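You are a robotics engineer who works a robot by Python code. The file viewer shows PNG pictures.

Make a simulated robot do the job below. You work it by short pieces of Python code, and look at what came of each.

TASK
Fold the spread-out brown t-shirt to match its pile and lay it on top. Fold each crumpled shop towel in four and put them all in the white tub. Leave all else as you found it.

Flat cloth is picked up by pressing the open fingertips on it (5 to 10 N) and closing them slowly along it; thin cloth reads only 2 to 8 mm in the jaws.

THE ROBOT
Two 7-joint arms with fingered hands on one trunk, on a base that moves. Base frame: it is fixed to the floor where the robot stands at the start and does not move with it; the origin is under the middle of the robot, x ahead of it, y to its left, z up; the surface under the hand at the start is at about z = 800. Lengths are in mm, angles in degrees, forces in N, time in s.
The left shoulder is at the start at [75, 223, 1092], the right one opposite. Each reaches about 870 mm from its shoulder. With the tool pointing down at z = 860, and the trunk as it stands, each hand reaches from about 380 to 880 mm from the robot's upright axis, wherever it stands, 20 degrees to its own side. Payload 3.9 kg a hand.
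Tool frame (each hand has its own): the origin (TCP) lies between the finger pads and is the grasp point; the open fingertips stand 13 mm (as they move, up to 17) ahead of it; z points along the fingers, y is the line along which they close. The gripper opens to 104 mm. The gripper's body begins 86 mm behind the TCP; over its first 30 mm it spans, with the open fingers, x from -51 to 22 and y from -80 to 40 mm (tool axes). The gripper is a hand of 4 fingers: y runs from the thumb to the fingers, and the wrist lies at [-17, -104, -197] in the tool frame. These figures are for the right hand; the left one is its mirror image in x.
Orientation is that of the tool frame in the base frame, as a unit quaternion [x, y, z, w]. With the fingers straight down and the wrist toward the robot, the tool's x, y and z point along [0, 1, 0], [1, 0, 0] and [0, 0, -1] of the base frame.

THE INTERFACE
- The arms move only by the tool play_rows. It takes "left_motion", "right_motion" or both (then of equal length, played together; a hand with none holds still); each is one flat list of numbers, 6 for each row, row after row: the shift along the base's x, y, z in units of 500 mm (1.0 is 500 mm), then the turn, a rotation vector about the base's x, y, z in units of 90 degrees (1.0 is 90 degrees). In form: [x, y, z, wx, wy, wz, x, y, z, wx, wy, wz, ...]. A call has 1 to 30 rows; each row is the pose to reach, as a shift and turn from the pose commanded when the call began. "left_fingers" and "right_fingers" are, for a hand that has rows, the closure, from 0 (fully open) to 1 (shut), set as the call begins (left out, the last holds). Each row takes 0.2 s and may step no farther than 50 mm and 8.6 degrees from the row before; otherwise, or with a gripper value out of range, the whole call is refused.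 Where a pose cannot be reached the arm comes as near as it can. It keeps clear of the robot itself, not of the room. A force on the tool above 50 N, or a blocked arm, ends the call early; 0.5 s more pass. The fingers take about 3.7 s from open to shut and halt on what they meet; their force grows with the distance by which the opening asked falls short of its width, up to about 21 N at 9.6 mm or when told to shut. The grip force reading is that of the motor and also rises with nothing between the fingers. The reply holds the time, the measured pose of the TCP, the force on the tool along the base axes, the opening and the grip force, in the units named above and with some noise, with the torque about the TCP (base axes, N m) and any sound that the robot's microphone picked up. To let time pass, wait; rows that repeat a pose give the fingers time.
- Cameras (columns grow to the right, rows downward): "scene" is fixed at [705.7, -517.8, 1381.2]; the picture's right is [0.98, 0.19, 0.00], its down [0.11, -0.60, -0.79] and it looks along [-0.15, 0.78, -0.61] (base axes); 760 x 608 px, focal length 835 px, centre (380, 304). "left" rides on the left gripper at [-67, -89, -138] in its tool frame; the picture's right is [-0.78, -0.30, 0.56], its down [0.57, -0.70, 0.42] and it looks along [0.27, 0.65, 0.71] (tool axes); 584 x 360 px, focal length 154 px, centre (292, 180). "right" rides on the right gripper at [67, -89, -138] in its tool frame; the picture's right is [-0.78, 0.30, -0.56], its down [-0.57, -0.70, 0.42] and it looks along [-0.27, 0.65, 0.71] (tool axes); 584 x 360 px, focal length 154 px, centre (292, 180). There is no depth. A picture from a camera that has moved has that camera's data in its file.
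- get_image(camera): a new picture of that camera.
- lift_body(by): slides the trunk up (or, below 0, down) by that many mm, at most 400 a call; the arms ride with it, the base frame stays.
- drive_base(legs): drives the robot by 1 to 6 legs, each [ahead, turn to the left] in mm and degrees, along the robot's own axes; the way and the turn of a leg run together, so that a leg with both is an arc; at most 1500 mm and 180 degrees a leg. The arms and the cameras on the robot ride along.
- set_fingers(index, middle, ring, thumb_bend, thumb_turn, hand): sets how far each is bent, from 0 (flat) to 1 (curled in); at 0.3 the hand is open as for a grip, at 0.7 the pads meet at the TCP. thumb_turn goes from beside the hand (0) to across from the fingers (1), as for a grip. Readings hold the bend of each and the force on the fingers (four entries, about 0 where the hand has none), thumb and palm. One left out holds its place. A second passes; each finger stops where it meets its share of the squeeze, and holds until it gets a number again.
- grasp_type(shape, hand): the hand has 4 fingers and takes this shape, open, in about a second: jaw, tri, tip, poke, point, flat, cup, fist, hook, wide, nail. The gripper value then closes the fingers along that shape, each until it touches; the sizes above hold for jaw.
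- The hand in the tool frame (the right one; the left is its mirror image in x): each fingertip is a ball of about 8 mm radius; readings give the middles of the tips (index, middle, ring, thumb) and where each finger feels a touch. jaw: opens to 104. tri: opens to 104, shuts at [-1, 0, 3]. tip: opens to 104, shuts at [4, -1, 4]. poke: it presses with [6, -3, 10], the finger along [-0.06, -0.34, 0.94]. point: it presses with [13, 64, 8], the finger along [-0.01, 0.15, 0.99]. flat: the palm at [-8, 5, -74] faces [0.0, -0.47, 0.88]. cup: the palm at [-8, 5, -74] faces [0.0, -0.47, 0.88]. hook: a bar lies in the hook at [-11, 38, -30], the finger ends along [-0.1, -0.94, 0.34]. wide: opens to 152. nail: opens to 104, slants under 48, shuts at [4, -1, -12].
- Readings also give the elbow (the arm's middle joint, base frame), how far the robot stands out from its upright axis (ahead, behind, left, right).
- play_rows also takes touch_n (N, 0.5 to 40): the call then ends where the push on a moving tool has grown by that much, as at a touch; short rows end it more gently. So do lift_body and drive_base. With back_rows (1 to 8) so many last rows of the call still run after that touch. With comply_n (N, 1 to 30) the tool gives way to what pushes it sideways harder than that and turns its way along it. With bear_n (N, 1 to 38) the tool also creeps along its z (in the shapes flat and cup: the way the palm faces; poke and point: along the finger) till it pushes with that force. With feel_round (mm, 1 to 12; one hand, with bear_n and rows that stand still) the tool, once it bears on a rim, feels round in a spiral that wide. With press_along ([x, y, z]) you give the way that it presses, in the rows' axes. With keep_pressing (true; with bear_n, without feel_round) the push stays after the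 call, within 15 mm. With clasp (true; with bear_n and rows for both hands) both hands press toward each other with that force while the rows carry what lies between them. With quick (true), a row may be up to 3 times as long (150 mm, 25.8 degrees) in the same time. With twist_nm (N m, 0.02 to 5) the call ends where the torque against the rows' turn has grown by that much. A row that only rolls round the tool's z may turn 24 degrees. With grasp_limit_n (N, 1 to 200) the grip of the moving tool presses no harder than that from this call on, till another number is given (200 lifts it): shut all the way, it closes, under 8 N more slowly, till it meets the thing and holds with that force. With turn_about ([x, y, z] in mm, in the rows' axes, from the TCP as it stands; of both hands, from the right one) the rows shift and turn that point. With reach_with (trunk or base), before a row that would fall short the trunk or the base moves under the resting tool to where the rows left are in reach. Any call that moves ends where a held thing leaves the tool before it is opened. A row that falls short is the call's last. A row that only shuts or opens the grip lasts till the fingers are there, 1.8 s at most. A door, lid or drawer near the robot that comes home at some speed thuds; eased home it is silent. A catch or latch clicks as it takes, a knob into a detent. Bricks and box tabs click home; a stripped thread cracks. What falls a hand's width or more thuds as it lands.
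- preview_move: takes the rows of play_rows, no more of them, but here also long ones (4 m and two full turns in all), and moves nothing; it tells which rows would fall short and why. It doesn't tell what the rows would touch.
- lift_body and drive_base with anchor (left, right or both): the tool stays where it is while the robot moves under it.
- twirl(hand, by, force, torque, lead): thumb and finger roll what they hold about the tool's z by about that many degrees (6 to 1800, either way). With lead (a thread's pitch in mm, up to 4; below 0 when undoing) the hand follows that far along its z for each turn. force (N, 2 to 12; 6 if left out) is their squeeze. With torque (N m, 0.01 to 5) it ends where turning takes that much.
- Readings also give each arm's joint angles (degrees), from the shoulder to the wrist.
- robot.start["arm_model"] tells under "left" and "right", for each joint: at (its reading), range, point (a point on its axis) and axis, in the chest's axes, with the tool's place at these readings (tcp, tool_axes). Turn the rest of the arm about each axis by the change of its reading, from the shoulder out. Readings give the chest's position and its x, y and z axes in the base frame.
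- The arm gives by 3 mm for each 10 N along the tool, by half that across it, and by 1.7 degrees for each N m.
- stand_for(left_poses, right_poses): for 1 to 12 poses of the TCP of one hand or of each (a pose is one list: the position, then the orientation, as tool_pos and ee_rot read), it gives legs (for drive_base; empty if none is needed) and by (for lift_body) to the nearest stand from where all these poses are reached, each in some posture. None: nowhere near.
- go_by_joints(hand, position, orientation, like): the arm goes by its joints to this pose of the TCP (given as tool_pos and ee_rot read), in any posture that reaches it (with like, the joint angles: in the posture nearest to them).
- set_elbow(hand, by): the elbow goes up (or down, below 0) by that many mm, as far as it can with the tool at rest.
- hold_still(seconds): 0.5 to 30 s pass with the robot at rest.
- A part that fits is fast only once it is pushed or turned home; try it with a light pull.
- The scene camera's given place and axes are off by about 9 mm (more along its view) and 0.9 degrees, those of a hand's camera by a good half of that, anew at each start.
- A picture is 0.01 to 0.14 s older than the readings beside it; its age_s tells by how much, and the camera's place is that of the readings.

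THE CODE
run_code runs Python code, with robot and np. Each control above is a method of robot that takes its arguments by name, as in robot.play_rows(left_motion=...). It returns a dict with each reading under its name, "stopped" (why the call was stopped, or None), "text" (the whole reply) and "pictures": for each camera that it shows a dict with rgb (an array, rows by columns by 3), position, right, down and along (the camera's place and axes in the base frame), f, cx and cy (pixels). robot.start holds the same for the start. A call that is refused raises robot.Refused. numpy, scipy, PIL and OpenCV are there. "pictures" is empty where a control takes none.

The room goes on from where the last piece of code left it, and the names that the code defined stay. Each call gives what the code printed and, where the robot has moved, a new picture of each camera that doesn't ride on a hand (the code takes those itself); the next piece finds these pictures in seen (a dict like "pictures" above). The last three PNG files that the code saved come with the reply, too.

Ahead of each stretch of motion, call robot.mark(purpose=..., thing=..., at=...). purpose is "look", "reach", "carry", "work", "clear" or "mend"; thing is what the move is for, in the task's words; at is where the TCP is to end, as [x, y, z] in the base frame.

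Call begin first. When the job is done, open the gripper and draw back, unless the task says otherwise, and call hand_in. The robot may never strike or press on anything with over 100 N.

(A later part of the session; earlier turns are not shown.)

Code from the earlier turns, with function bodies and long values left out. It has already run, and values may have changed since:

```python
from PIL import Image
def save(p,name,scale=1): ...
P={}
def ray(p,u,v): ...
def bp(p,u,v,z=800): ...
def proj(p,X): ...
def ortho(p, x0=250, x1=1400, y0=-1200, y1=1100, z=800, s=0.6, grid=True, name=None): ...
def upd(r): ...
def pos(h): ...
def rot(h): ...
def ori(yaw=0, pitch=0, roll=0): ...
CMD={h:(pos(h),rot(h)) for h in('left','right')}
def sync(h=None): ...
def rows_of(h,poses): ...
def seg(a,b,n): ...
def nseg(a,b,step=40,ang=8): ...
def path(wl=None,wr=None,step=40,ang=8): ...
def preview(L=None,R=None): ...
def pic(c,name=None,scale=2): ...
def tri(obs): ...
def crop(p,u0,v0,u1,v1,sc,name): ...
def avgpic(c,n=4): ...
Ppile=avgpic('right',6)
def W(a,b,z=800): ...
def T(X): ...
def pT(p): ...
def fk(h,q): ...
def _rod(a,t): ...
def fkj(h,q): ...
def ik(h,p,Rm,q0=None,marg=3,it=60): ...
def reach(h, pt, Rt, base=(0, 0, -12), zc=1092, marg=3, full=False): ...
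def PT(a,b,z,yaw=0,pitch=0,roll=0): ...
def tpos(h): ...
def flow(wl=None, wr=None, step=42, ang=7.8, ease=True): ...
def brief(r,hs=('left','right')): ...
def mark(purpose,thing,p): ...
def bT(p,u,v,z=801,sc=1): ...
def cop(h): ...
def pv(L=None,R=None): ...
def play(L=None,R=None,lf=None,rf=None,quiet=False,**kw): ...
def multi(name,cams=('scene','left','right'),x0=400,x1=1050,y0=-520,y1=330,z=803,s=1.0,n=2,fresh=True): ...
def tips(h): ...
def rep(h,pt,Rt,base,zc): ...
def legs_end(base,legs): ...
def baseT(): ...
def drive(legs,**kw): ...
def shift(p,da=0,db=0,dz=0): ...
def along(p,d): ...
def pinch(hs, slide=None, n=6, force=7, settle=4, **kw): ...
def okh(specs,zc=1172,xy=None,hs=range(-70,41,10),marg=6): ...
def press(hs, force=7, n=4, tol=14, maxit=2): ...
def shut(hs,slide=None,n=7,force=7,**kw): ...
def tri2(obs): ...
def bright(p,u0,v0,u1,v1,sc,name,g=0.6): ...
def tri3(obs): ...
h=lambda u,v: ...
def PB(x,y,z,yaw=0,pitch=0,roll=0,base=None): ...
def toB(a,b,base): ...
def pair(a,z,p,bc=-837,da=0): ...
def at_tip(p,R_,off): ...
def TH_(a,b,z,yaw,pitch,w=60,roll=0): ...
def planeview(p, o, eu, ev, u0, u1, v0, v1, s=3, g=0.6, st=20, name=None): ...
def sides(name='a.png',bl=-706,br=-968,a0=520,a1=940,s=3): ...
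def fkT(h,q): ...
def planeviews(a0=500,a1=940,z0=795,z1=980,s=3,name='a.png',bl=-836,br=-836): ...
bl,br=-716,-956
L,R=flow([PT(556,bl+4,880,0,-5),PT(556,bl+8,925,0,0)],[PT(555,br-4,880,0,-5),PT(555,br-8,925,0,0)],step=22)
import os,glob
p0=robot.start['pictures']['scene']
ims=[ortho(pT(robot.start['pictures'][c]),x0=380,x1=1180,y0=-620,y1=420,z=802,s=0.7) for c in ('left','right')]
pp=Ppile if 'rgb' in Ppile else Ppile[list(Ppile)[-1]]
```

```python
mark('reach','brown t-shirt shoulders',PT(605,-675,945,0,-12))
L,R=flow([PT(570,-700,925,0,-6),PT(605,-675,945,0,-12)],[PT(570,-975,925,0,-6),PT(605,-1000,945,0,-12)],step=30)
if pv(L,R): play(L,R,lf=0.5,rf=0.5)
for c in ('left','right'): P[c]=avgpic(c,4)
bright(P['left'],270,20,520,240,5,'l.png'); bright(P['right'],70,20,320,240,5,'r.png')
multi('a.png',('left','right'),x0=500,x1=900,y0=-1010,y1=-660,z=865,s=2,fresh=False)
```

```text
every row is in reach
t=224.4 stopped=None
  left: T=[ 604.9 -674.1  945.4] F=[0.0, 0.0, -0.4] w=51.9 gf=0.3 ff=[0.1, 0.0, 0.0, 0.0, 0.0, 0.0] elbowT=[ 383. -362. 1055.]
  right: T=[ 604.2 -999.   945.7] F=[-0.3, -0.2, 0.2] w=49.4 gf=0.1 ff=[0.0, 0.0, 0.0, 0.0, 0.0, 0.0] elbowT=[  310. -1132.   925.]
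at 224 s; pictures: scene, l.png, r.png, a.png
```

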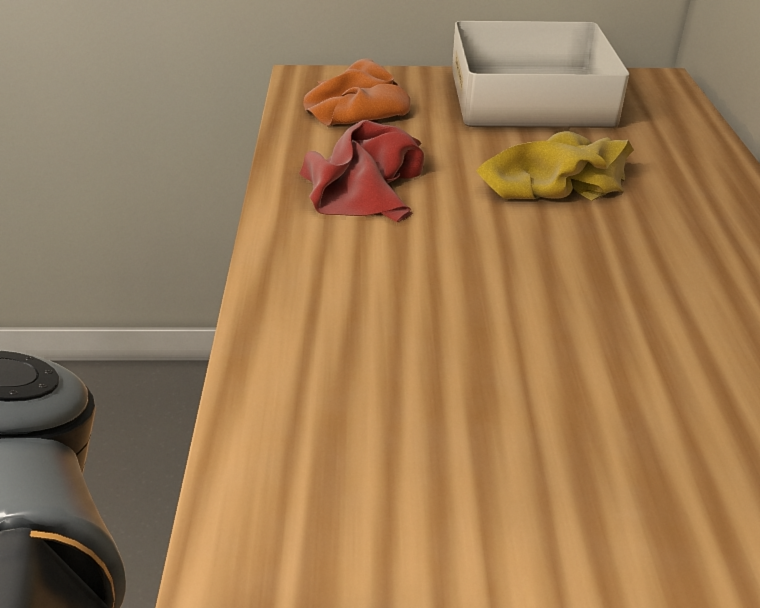

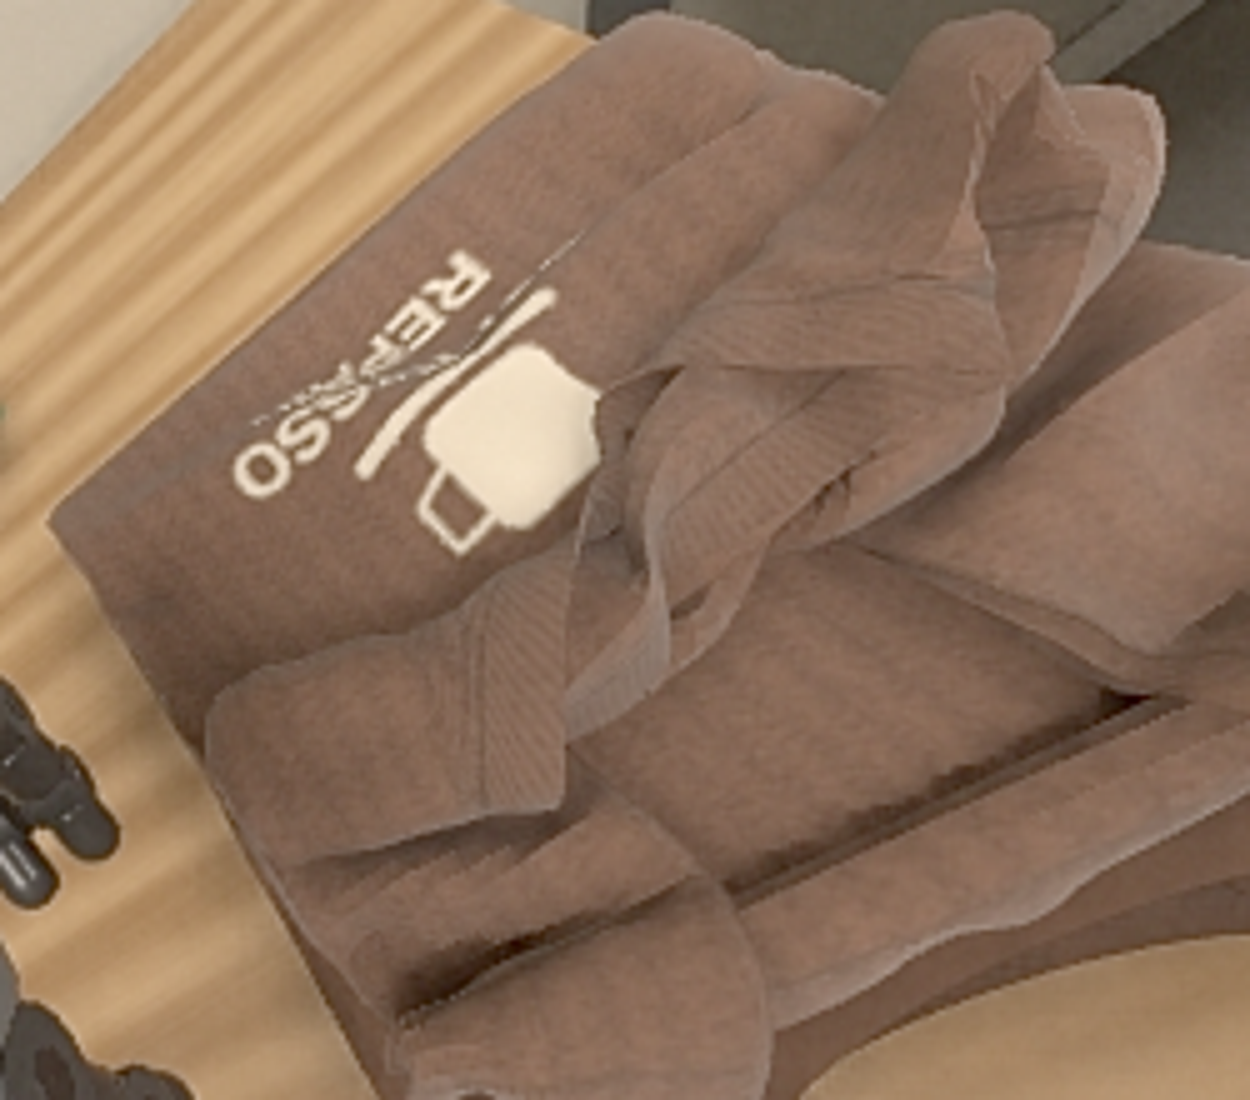

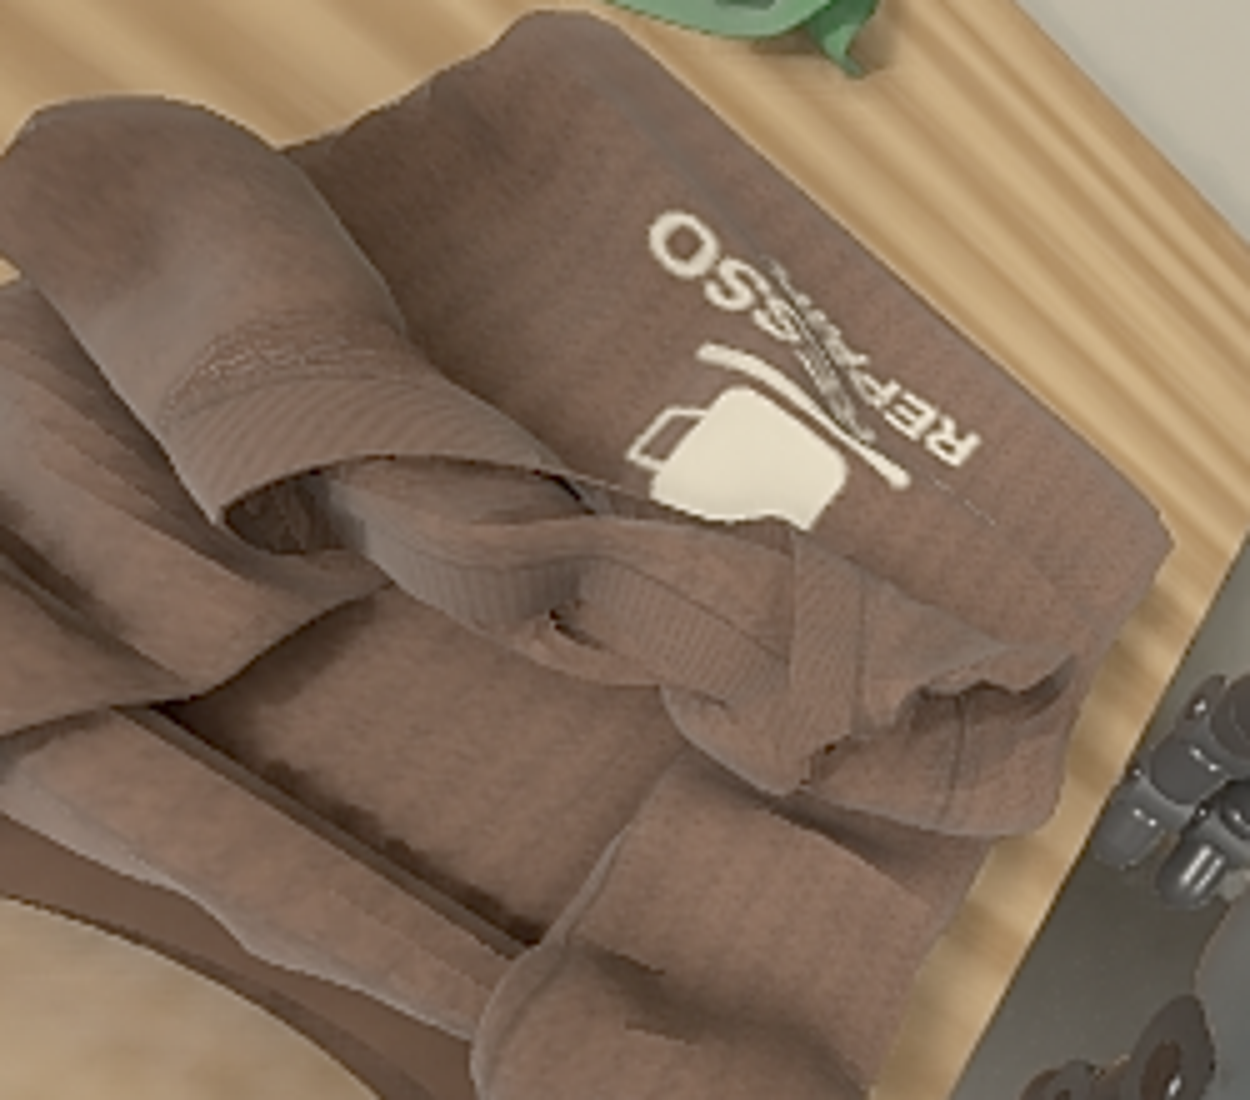

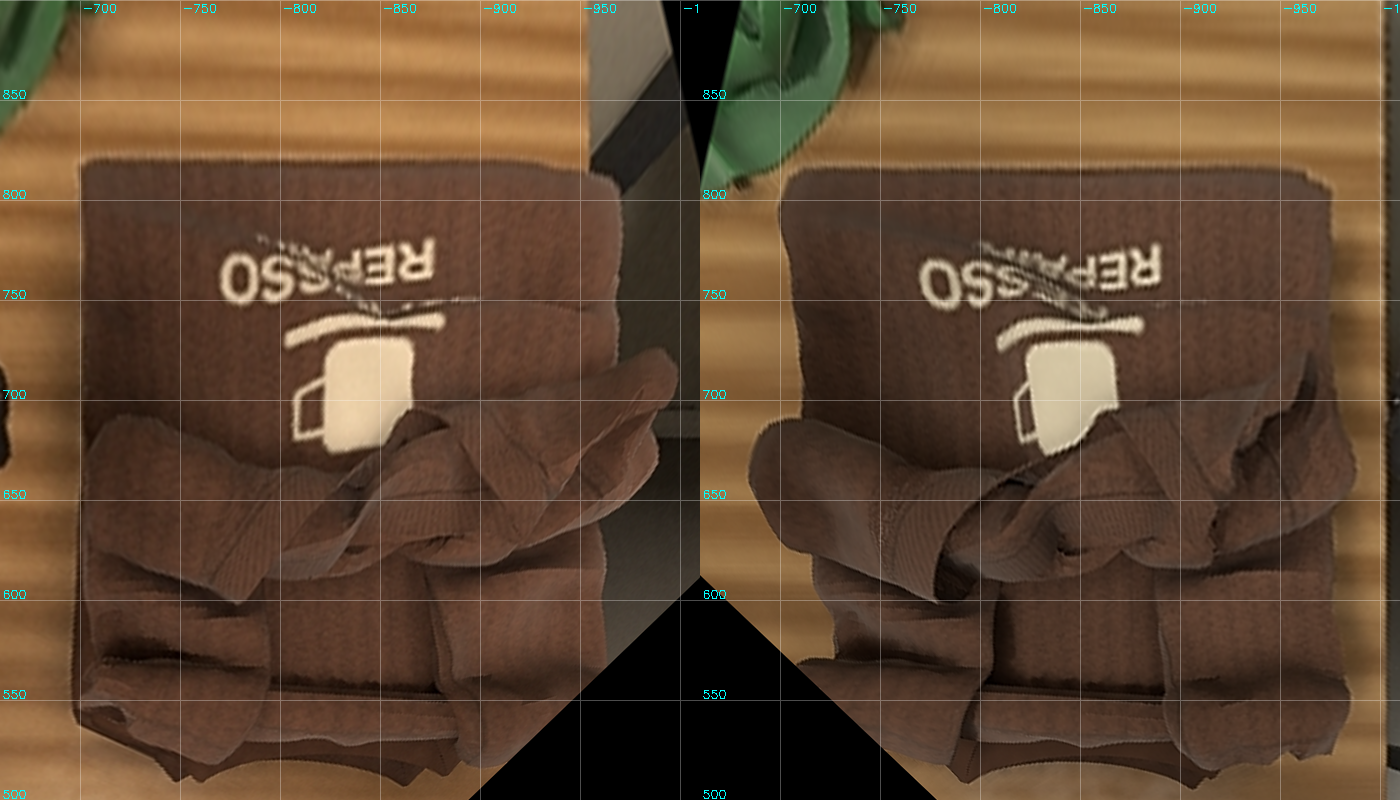

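```python
def t2(l,r,lo=(270,20),ro=(70,20),s=5,pl=None,pr=None):
    pl=pl or P['left']; pr=pr or P['right']
    return tri3([(pl,lo[0]+(l[0]+.5)/s-.5,lo[1]+(l[1]+.5)/s-.5),(pr,ro[0]+(r[0]+.5)/s-.5,ro[1]+(r[1]+.5)/s-.5)])
print('L neck',t2((560,810),(215,522)))
print('R neck',t2((1005,380),(790,792)))
print('R fin top',t2((1045,62),(1078,660)))
print('R flap',t2((1160,105),(1050,828)))
print('cup handle',t2((462,555),(628,455)))
print('O',t2((262,472),(682,247)))
print('R',t2((462,255),(975,440)))
print('L sh',t2((268,872),(-15,205)))
print('L top',t2((235,675),(110,95)))
print('front collar',t2((600,392),(795,520)))
bright(P['right'],30,10,190,150,8,'r.png'); bright(P['left'],400,10,540,130,8,'l.png')
Image.fromarray(np.vstack([planeview(P['right'],(0,-712,0),(1,0,0),(0,0,1),520,900,795,930,3),planeview(P['left'],(0,-960,0),(1,0,0),(0,0,1),520,900,795,930,3)])).save('a.png')
```

```text
L neck (array([ 597., -779.,  865.]), [[-0.4, -0.6], [-0.7, 0.6]])
R neck (array([ 623., -916.,  869.]), [[2.8, 2.3], [1.6, -2.4]])
R fin top (array([ 685., -960.,  900.]), [[-2.9, -8.6], [-4.4, 4.6]])
R flap (array([ 664., -991.,  861.]), [[1.5, 1.5], [0.8, -1.2]])
cup handle (array([ 689., -812.,  848.]), [[0.0, -0.0], [-0.0, 0.0]])
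O (array([ 759., -780.,  864.]), [[0.4, 0.5], [0.3, -0.6]])
R (array([ 793., -885.,  848.]), [[0.2, 0.4], [0.2, -0.3]])
L sh (array([ 629., -703.,  867.]), [[-0.7, -1.0], [-1.4, 1.1]])
L top (array([ 656., -732.,  913.]), [[3.3, 3.9], [3.3, -6.1]])
front collar (array([ 695., -865.,  867.]), [[0.0, -0.0], [-0.0, -0.0]])
at 224 s; pictures: r.png, l.png, a.png
```

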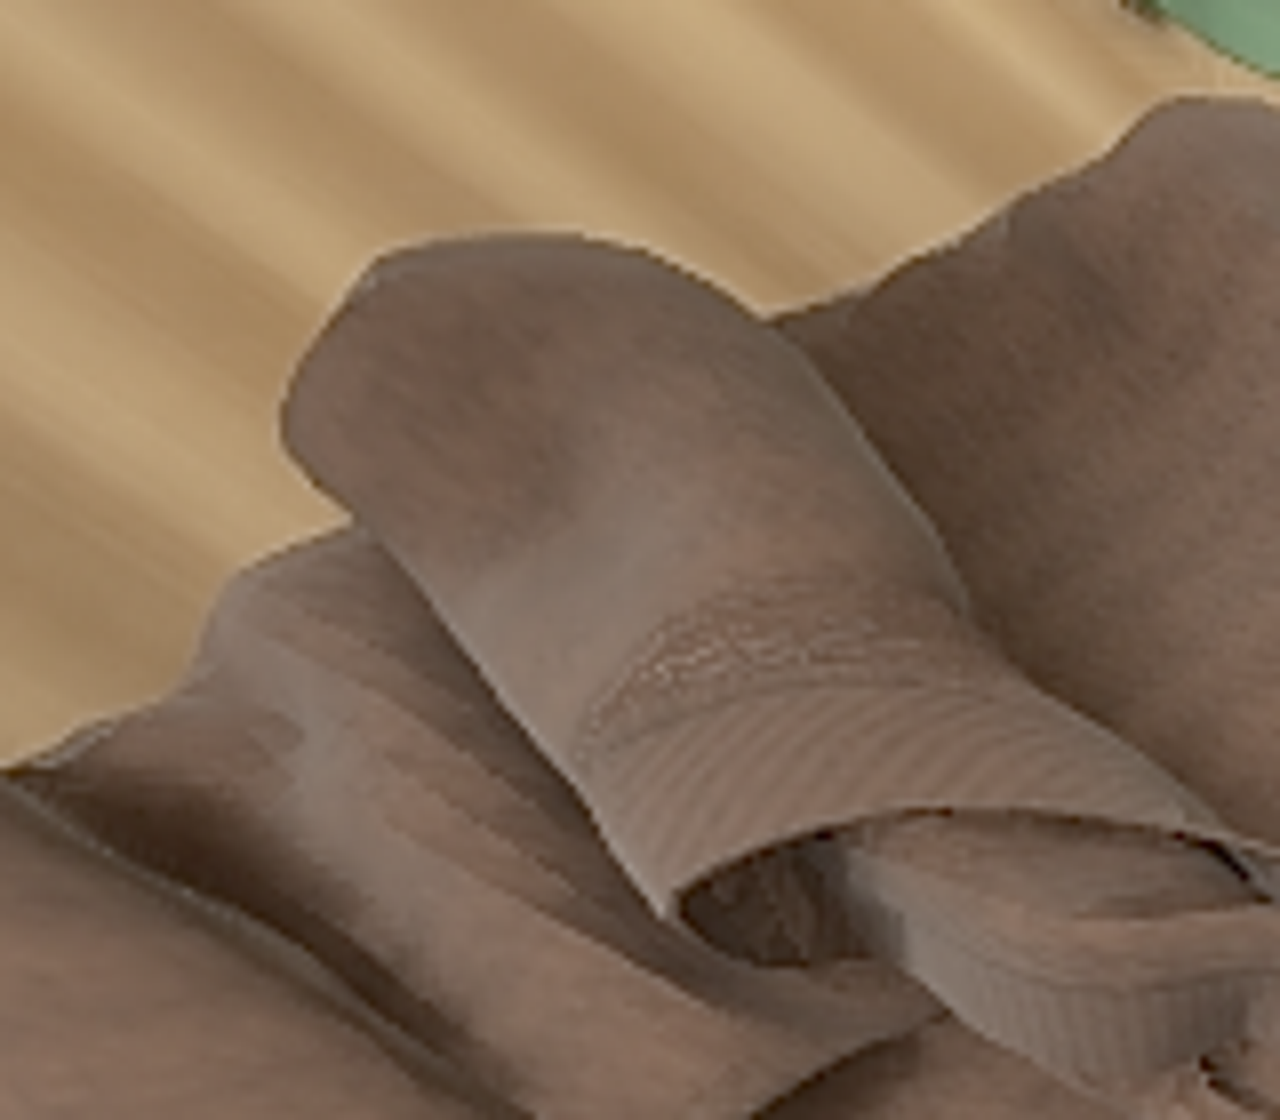

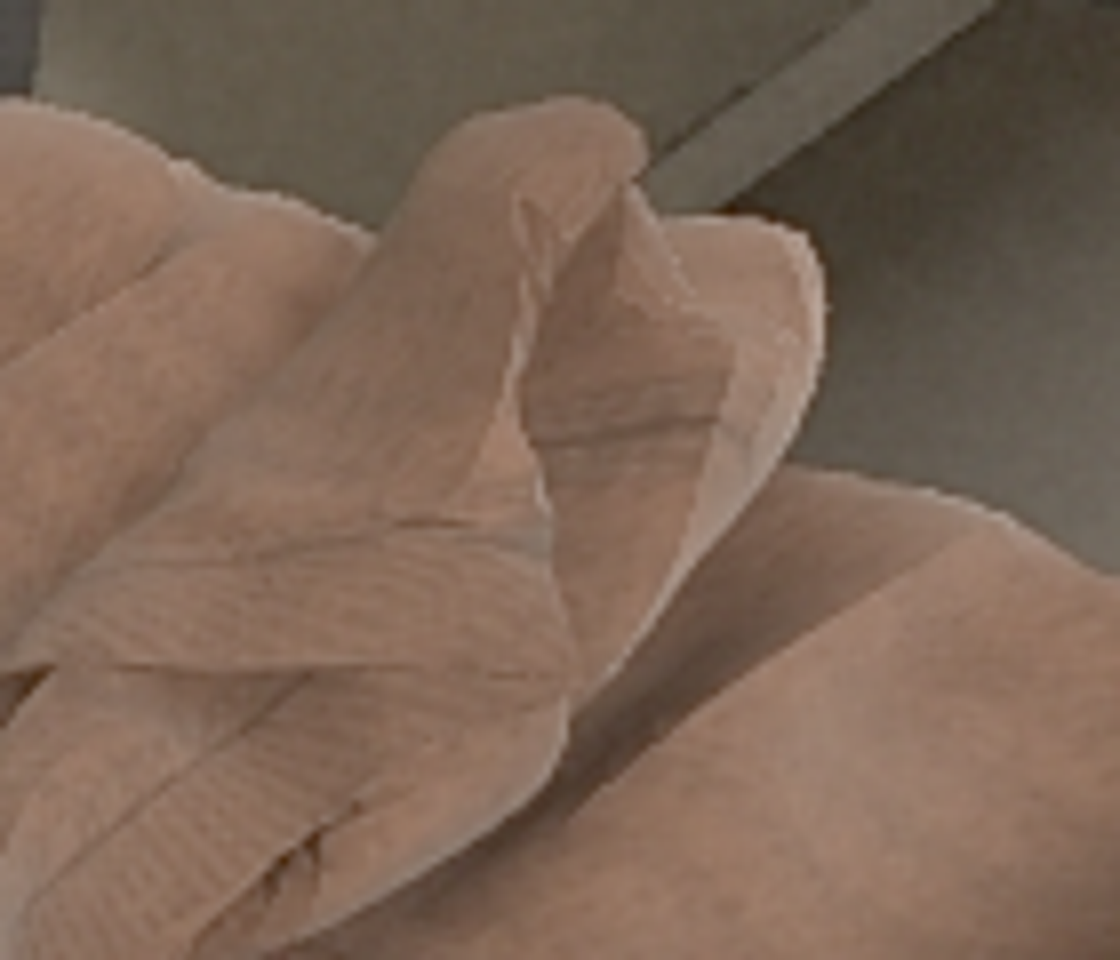

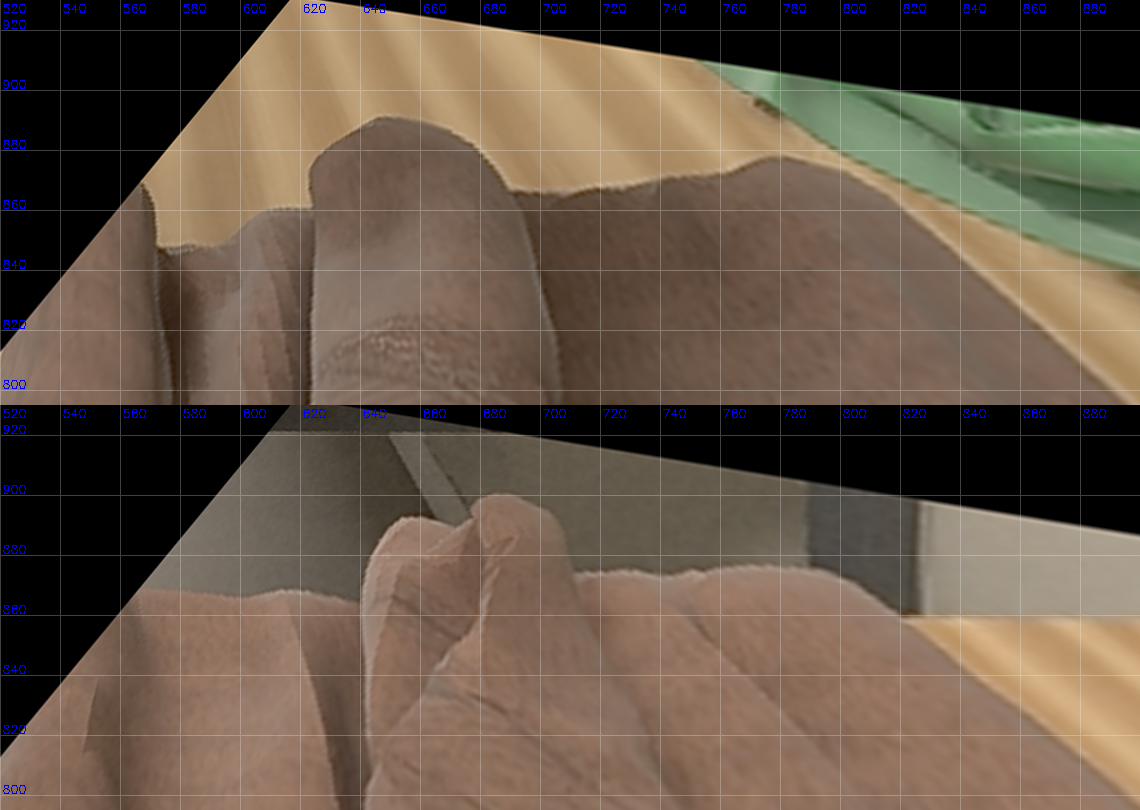

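```python
pl1=TH_(603,-722,858,0,35,w=50); pr1=PT(684,-954,905,25,10)
mark('reach','brown t-shirt shoulders',pl1)
L,R=flow([TH_(592,-712,900,0,22,w=50),pl1],[PT(660,-972,935,15,2),pr1],step=25,ang=7)
if pv(L,R): play(L,R,lf=0.52,rf=0.55)
for c in ('left','right'): P[c]=avgpic(c,4)
bright(P['left'],220,40,520,300,4,'l.png'); bright(P['right'],60,40,380,300,4,'r.png')
print(tips('left'),tips('right'))
```

```text
every row is in reach
t=226.4 stopped=None
  left: T=[ 628.6 -721.3  878.3] F=[0.1, 0.4, 0.0] w=51.0 gf=0.0 ff=[0.1, 0.1, 0.0, 0.1, 0.0, 0.0] elbowT=[ 337. -373.  997.]
  right: T=[ 683.1 -953.7  905.3] F=[-0.6, -0.7, 0.9] w=47.3 gf=0.0 ff=[0.0, 0.0, 0.0, 0.0, 0.0, 0.0] elbowT=[  278. -1141.   919.]
[[ 658. -731.  894.]
 [ 658. -710.  894.]
 [ 656. -689.  898.]
 [ 602. -721.  856.]] [[ 707. -931.  907.]
 [ 716. -950.  907.]
 [ 726. -969.  911.]
 [ 655. -966.  897.]]
at 226 s; pictures: scene, l.png, r.png
```

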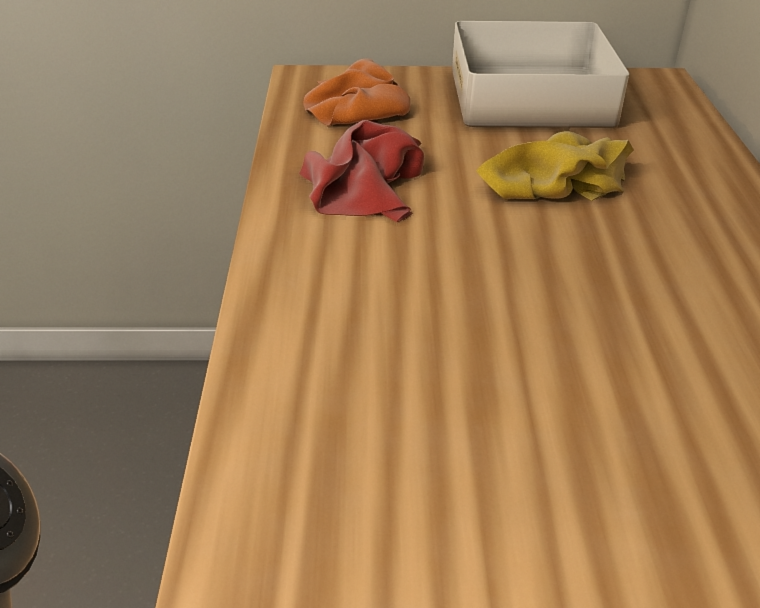

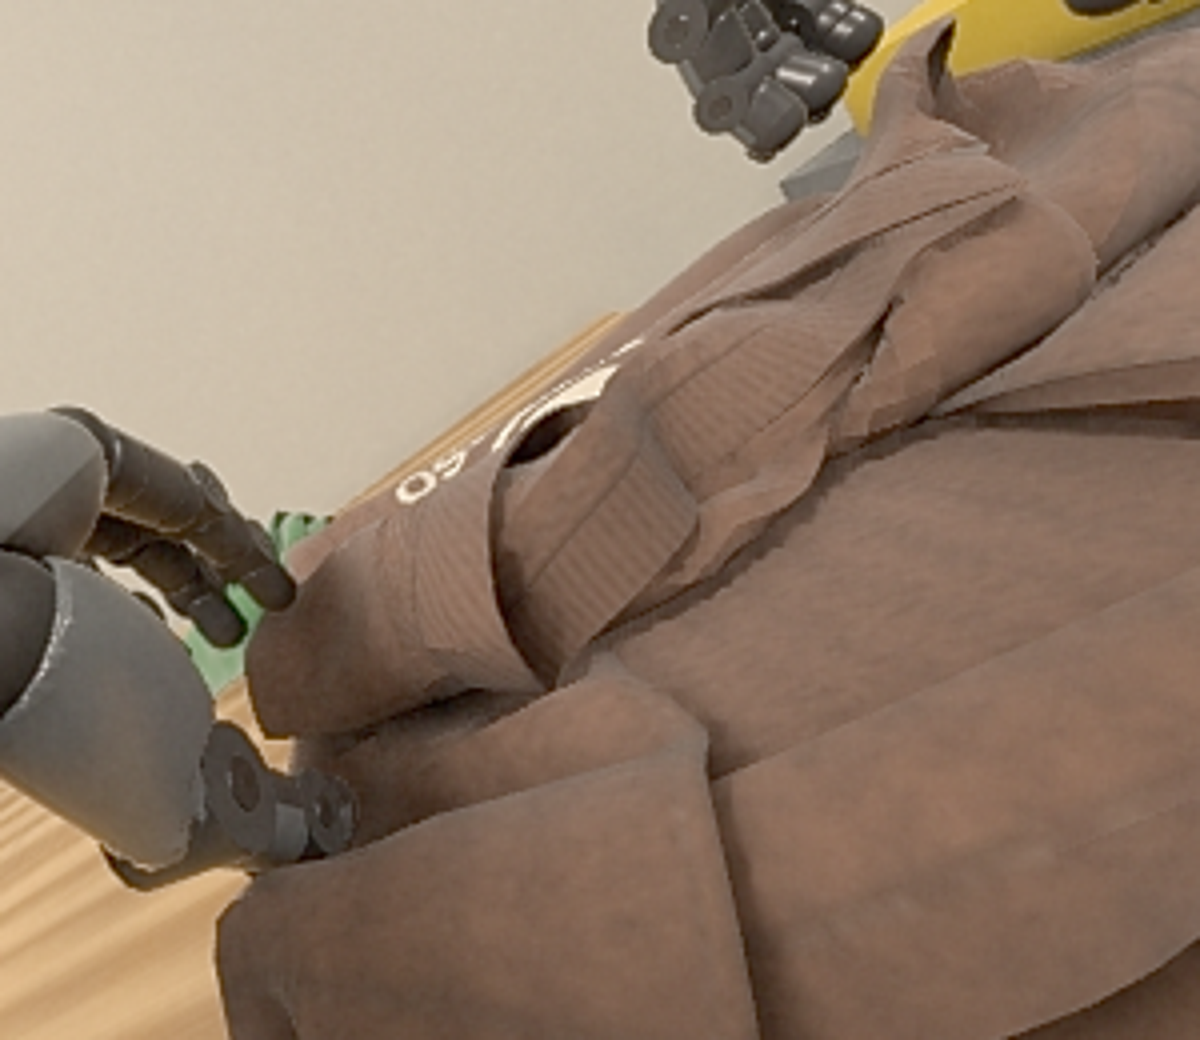

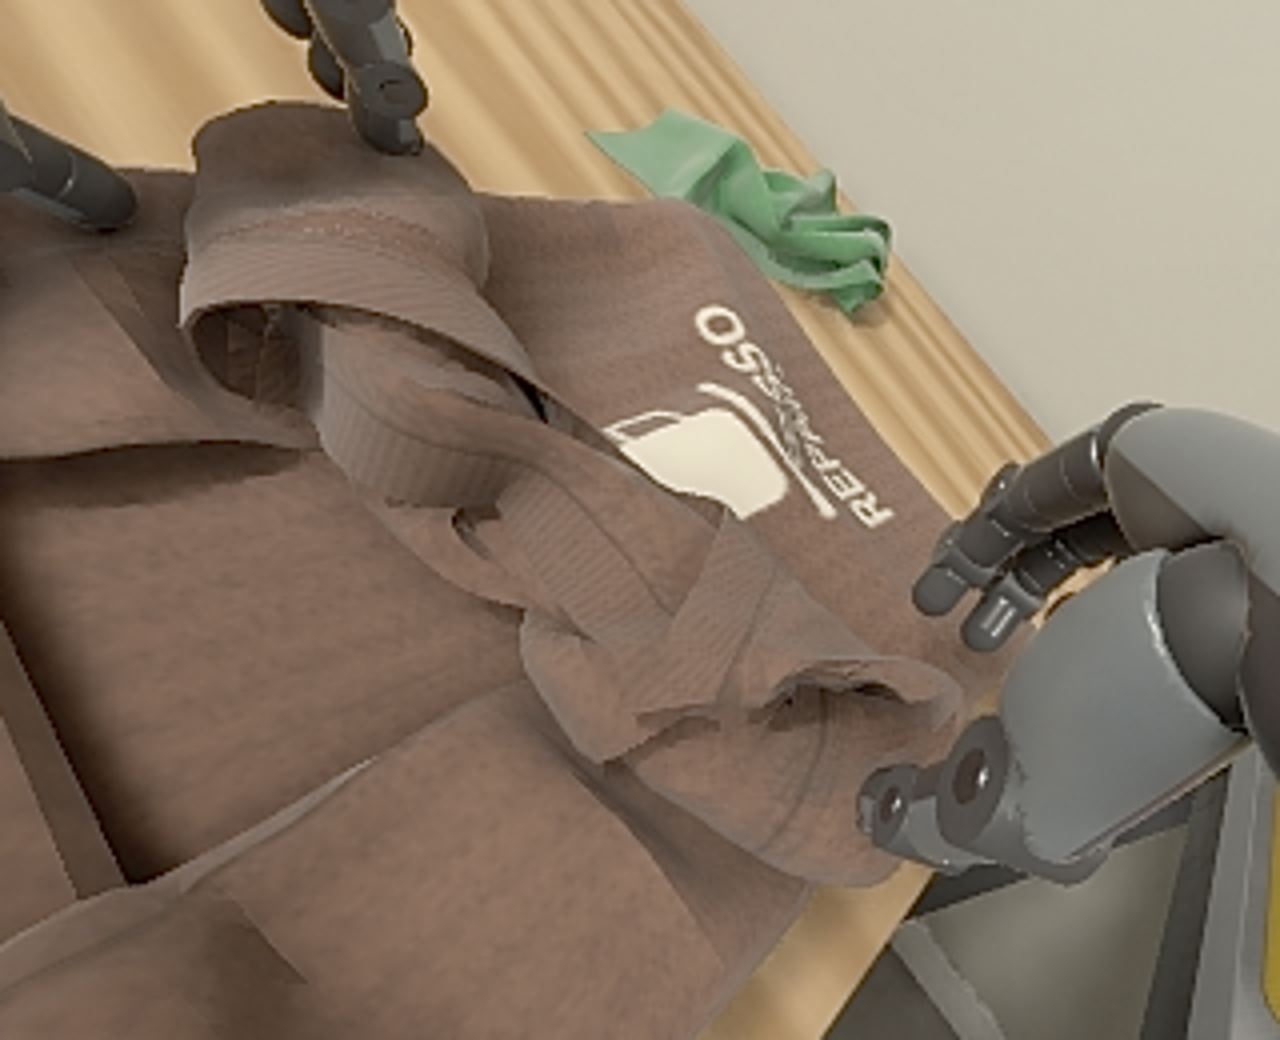

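```python
pl2=TH_(640,-722,855,0,37,w=72); pr2=PT(686,-955,877,25,10)
mark('reach','brown t-shirt shoulders',pl2)
L=[TH_(603,-722,857,0,36,w=56),TH_(604,-722,856,0,37,w=63),TH_(607,-722,855,0,37,w=70)]+seg(TH_(607,-722,855,0,37,w=72),pl2,4)
R=seg(CMD['right'],pr2,len(L))
if pv(L,R): play(L,R,lf=0.31)
for c in ('left','right'): P[c]=avgpic(c,4)
bright(P['left'],220,40,520,300,4,'l.png'); bright(P['right'],60,10,380,300,4,'r.png')
print(tips('left'),tips('right'))
```

```text
every row is in reach
t=228.3 stopped=None
  left: T=[ 674.1 -721.5  883.2] F=[-0.3, -0.1, 0.1] w=71.5 gf=0.1 ff=[0.0, 0.0, 0.1, 0.0, 0.0, 0.0] elbowT=[ 355. -382. 1002.]
  right: T=[ 685.2 -954.3  877.5] F=[-0.8, -0.8, 0.9] w=47.3 gf=0.0 ff=[0.1, 0.0, 0.0, 0.0, 0.1, 0.1] elbowT=[  266. -1139.   916.]
[[ 711. -733.  905.]
 [ 711. -711.  906.]
 [ 708. -688.  908.]
 [ 640. -722.  854.]] [[ 710. -932.  879.]
 [ 718. -950.  879.]
 [ 728. -970.  883.]
 [ 658. -967.  869.]]
at 228 s; pictures: scene, l.png, r.png
```

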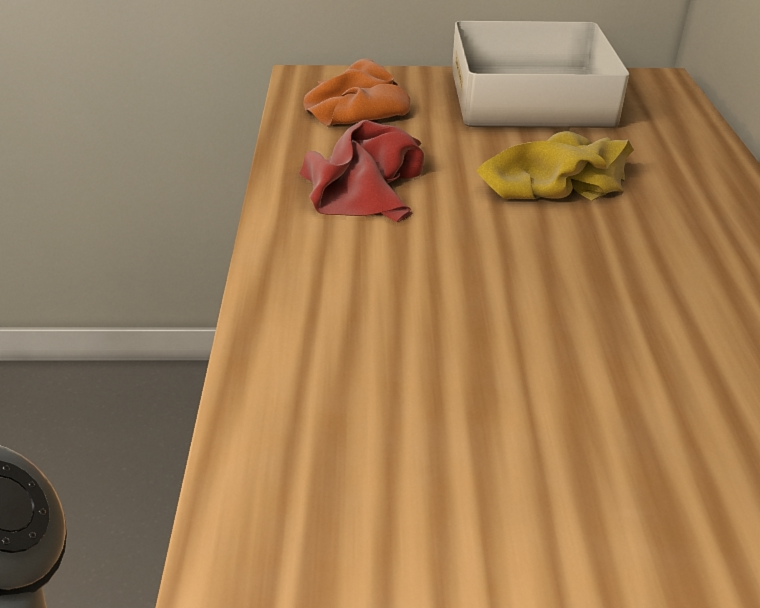

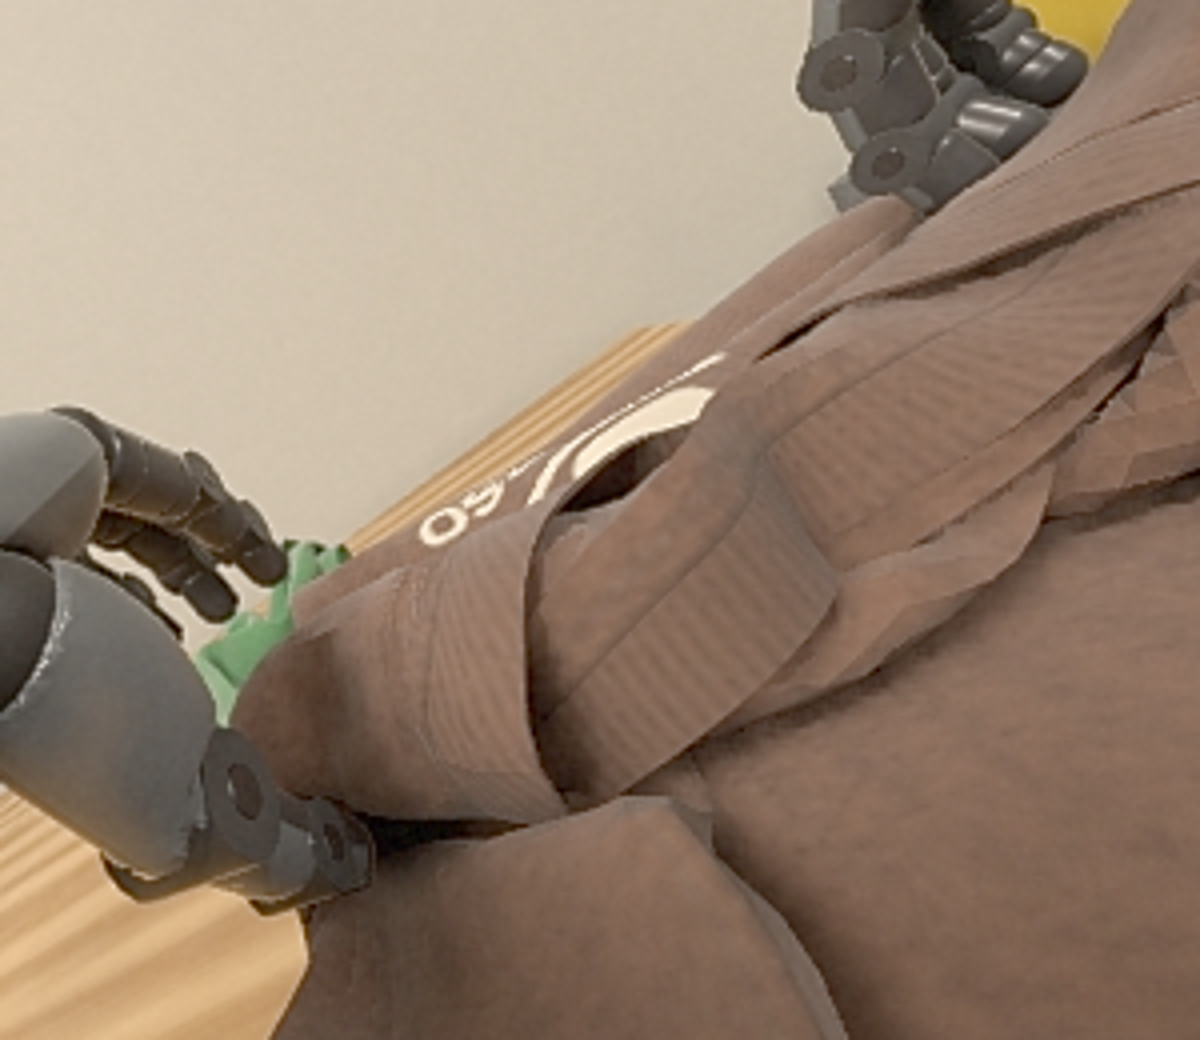

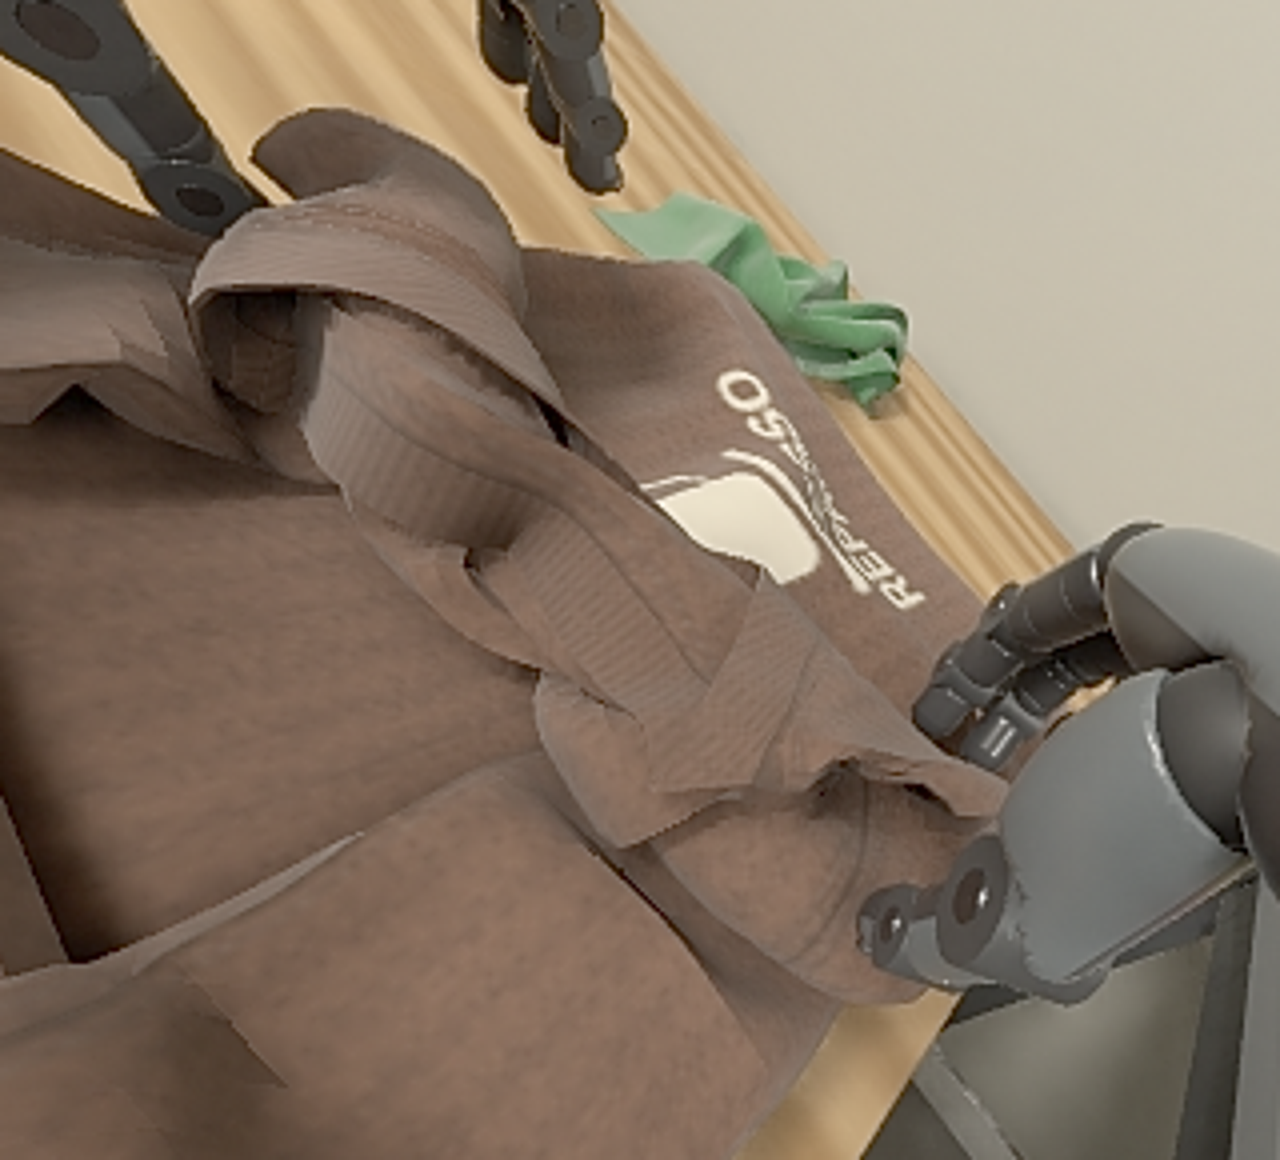

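```python
mark('mend','brown t-shirt shoulders',PT(650,-720,900,0,37))
n=13
L=seg(CMD['left'],along(CMD['left'],-15),n)+[along(CMD['left'],-15)]*1
R=seg(CMD['right'],shift(along(CMD['right'],2),0,0,1),n)+[shift(along(CMD['right'],2),0,0,1)]*1
play(L,R,lf=1,rf=1)
L,R=flow([PT(640,-720,898,0,37)],[PT(660,-955,900,15,22)],step=14,ang=5)
if pv(L,R): play(L,R)
for c in ('left','right'): P[c]=avgpic(c,4)
bright(P['left'],220,0,584,300,3,'l.png'); bright(P['right'],0,0,380,300,3,'r.png')
```

```text
t=231.6 stopped=None
  left: T=[ 658.7 -720.8  882.8] F=[0.1, 0.0, -0.3] w=0.0 gf=21.2 ff=[0.0, 0.0, 0.0, 0.0, 0.1, 0.0] elbowT=[ 347. -378. 1000.]
  right: T=[ 687.3 -953.9  878.6] F=[-1.2, -0.6, 1.0] w=0.0 gf=21.5 ff=[0.0, 0.0, 0.0, 0.0, 0.1, 0.1] elbowT=[  268. -1139.   917.]
every row is in reach
t=233.3 stopped=None
  left: T=[ 640.3 -719.   897.7] F=[0.2, 0.2, -0.3] w=0.0 gf=21.0 ff=[0.0, 0.0, 0.0, 0.0, 0.0, 0.0] elbowT=[ 343. -372. 1004.]
  right: T=[ 659.2 -954.3  900.9] F=[-0.6, -0.6, 0.2] w=0.0 gf=21.0 ff=[0.0, 0.1, 0.0, 0.1, 0.0, 0.1] elbowT=[  198. -1113.   899.]
at 233 s; pictures: scene, l.png, r.png
```

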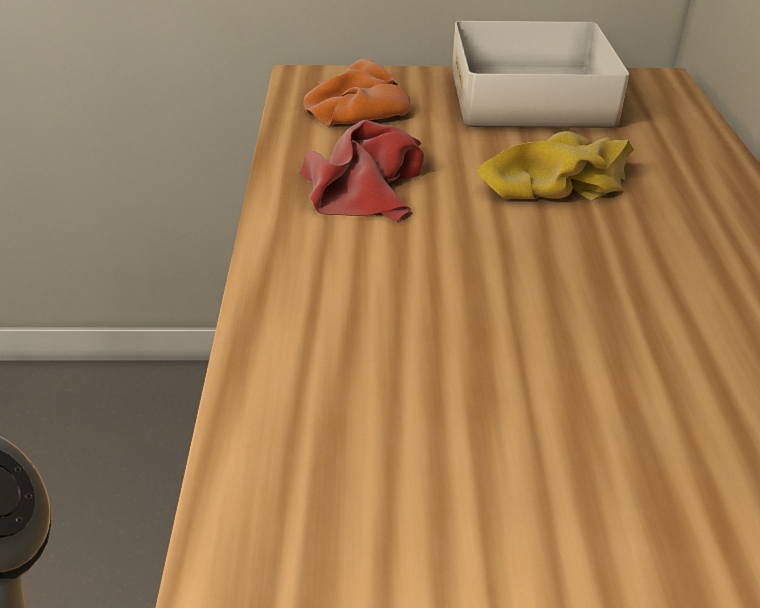

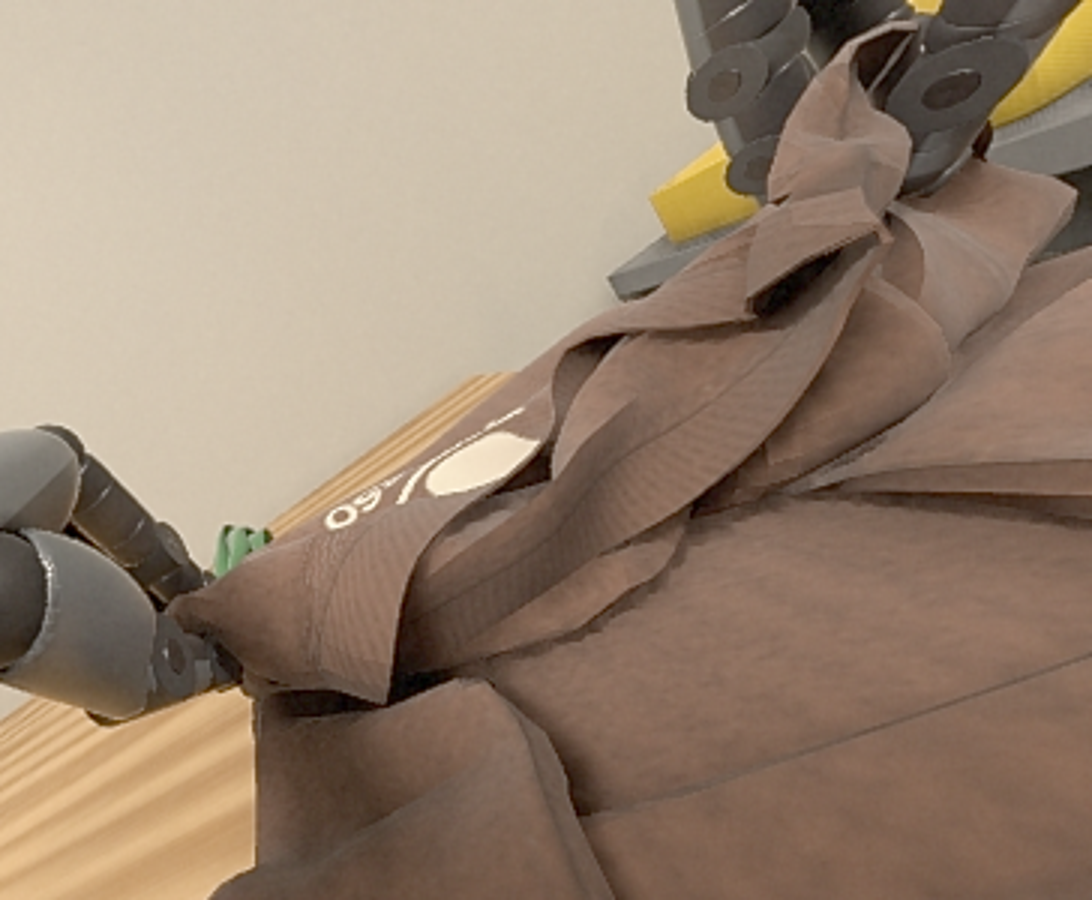

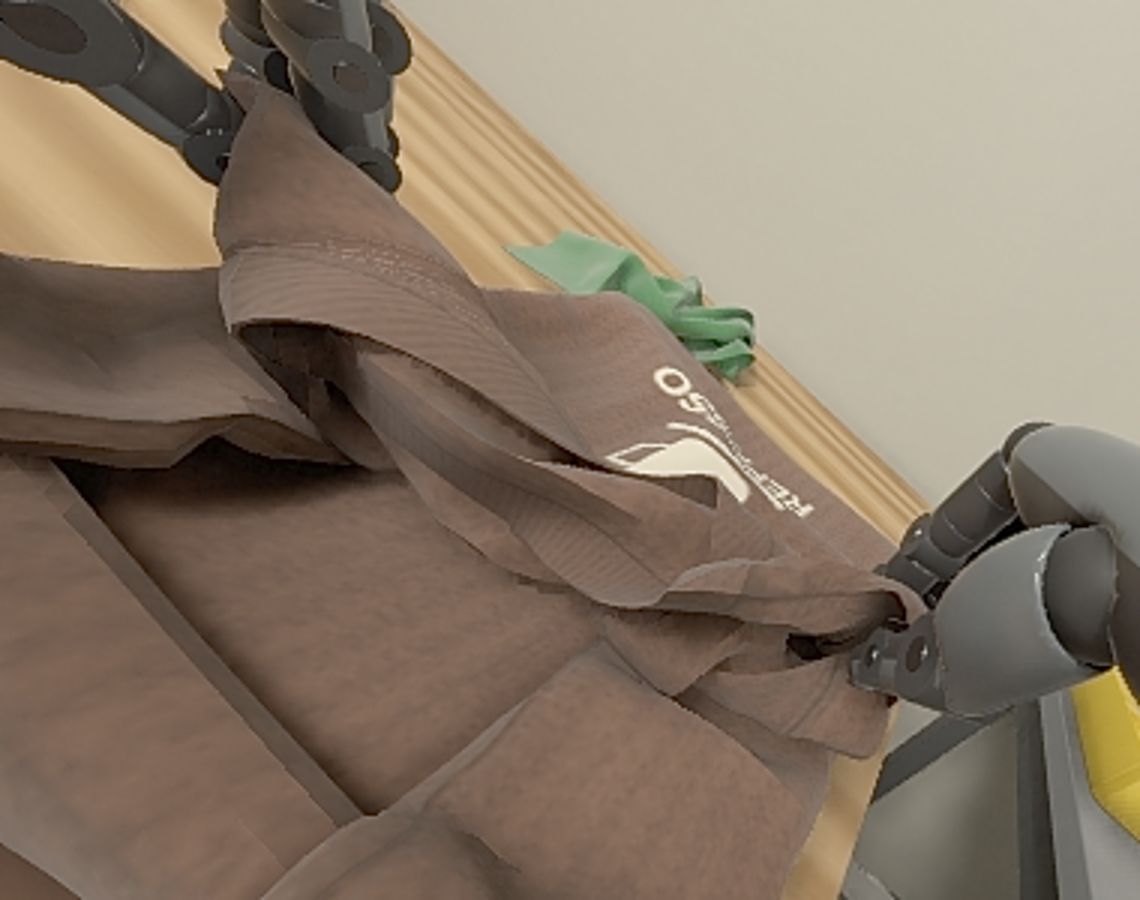

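```python
multi('b.png',('left','right'),x0=490,x1=700,y0=-1010,y1=-660,z=850,s=2,fresh=False)
mark('mend','brown t-shirt shoulders',PT(590,-716,925,0,35))
L,R=flow([PT(620,-718,920,0,36),PT(590,-716,925,0,35)],[PT(628,-955,922,6,30),PT(592,-956,925,0,35)],step=14,ang=5)
if pv(L,R): play(L,R)
for c in ('left','right'): P[c]=avgpic(c,4)
bright(P['left'],220,0,584,340,3,'l.png'); bright(P['right'],0,0,380,340,3,'r.png')
```

```text
every row is in reach
t=235.3 stopped=None
  left: T=[ 589.9 -715.2  924.9] F=[0.6, 0.4, -0.2] w=0.0 gf=20.7 ff=[0.1, 0.2, 0.0, 0.0, 0.0, 0.1] elbowT=[ 325. -361. 1006.]
  right: T=[ 592.  -955.   925.5] F=[-1.2, -0.3, -0.5] w=0.0 gf=20.9 ff=[0.0, 0.1, 0.0, 0.0, 0.1, 0.1] elbowT=[   80. -1060.   914.]
at 236 s; pictures: scene, b.png, l.png, r.png
```

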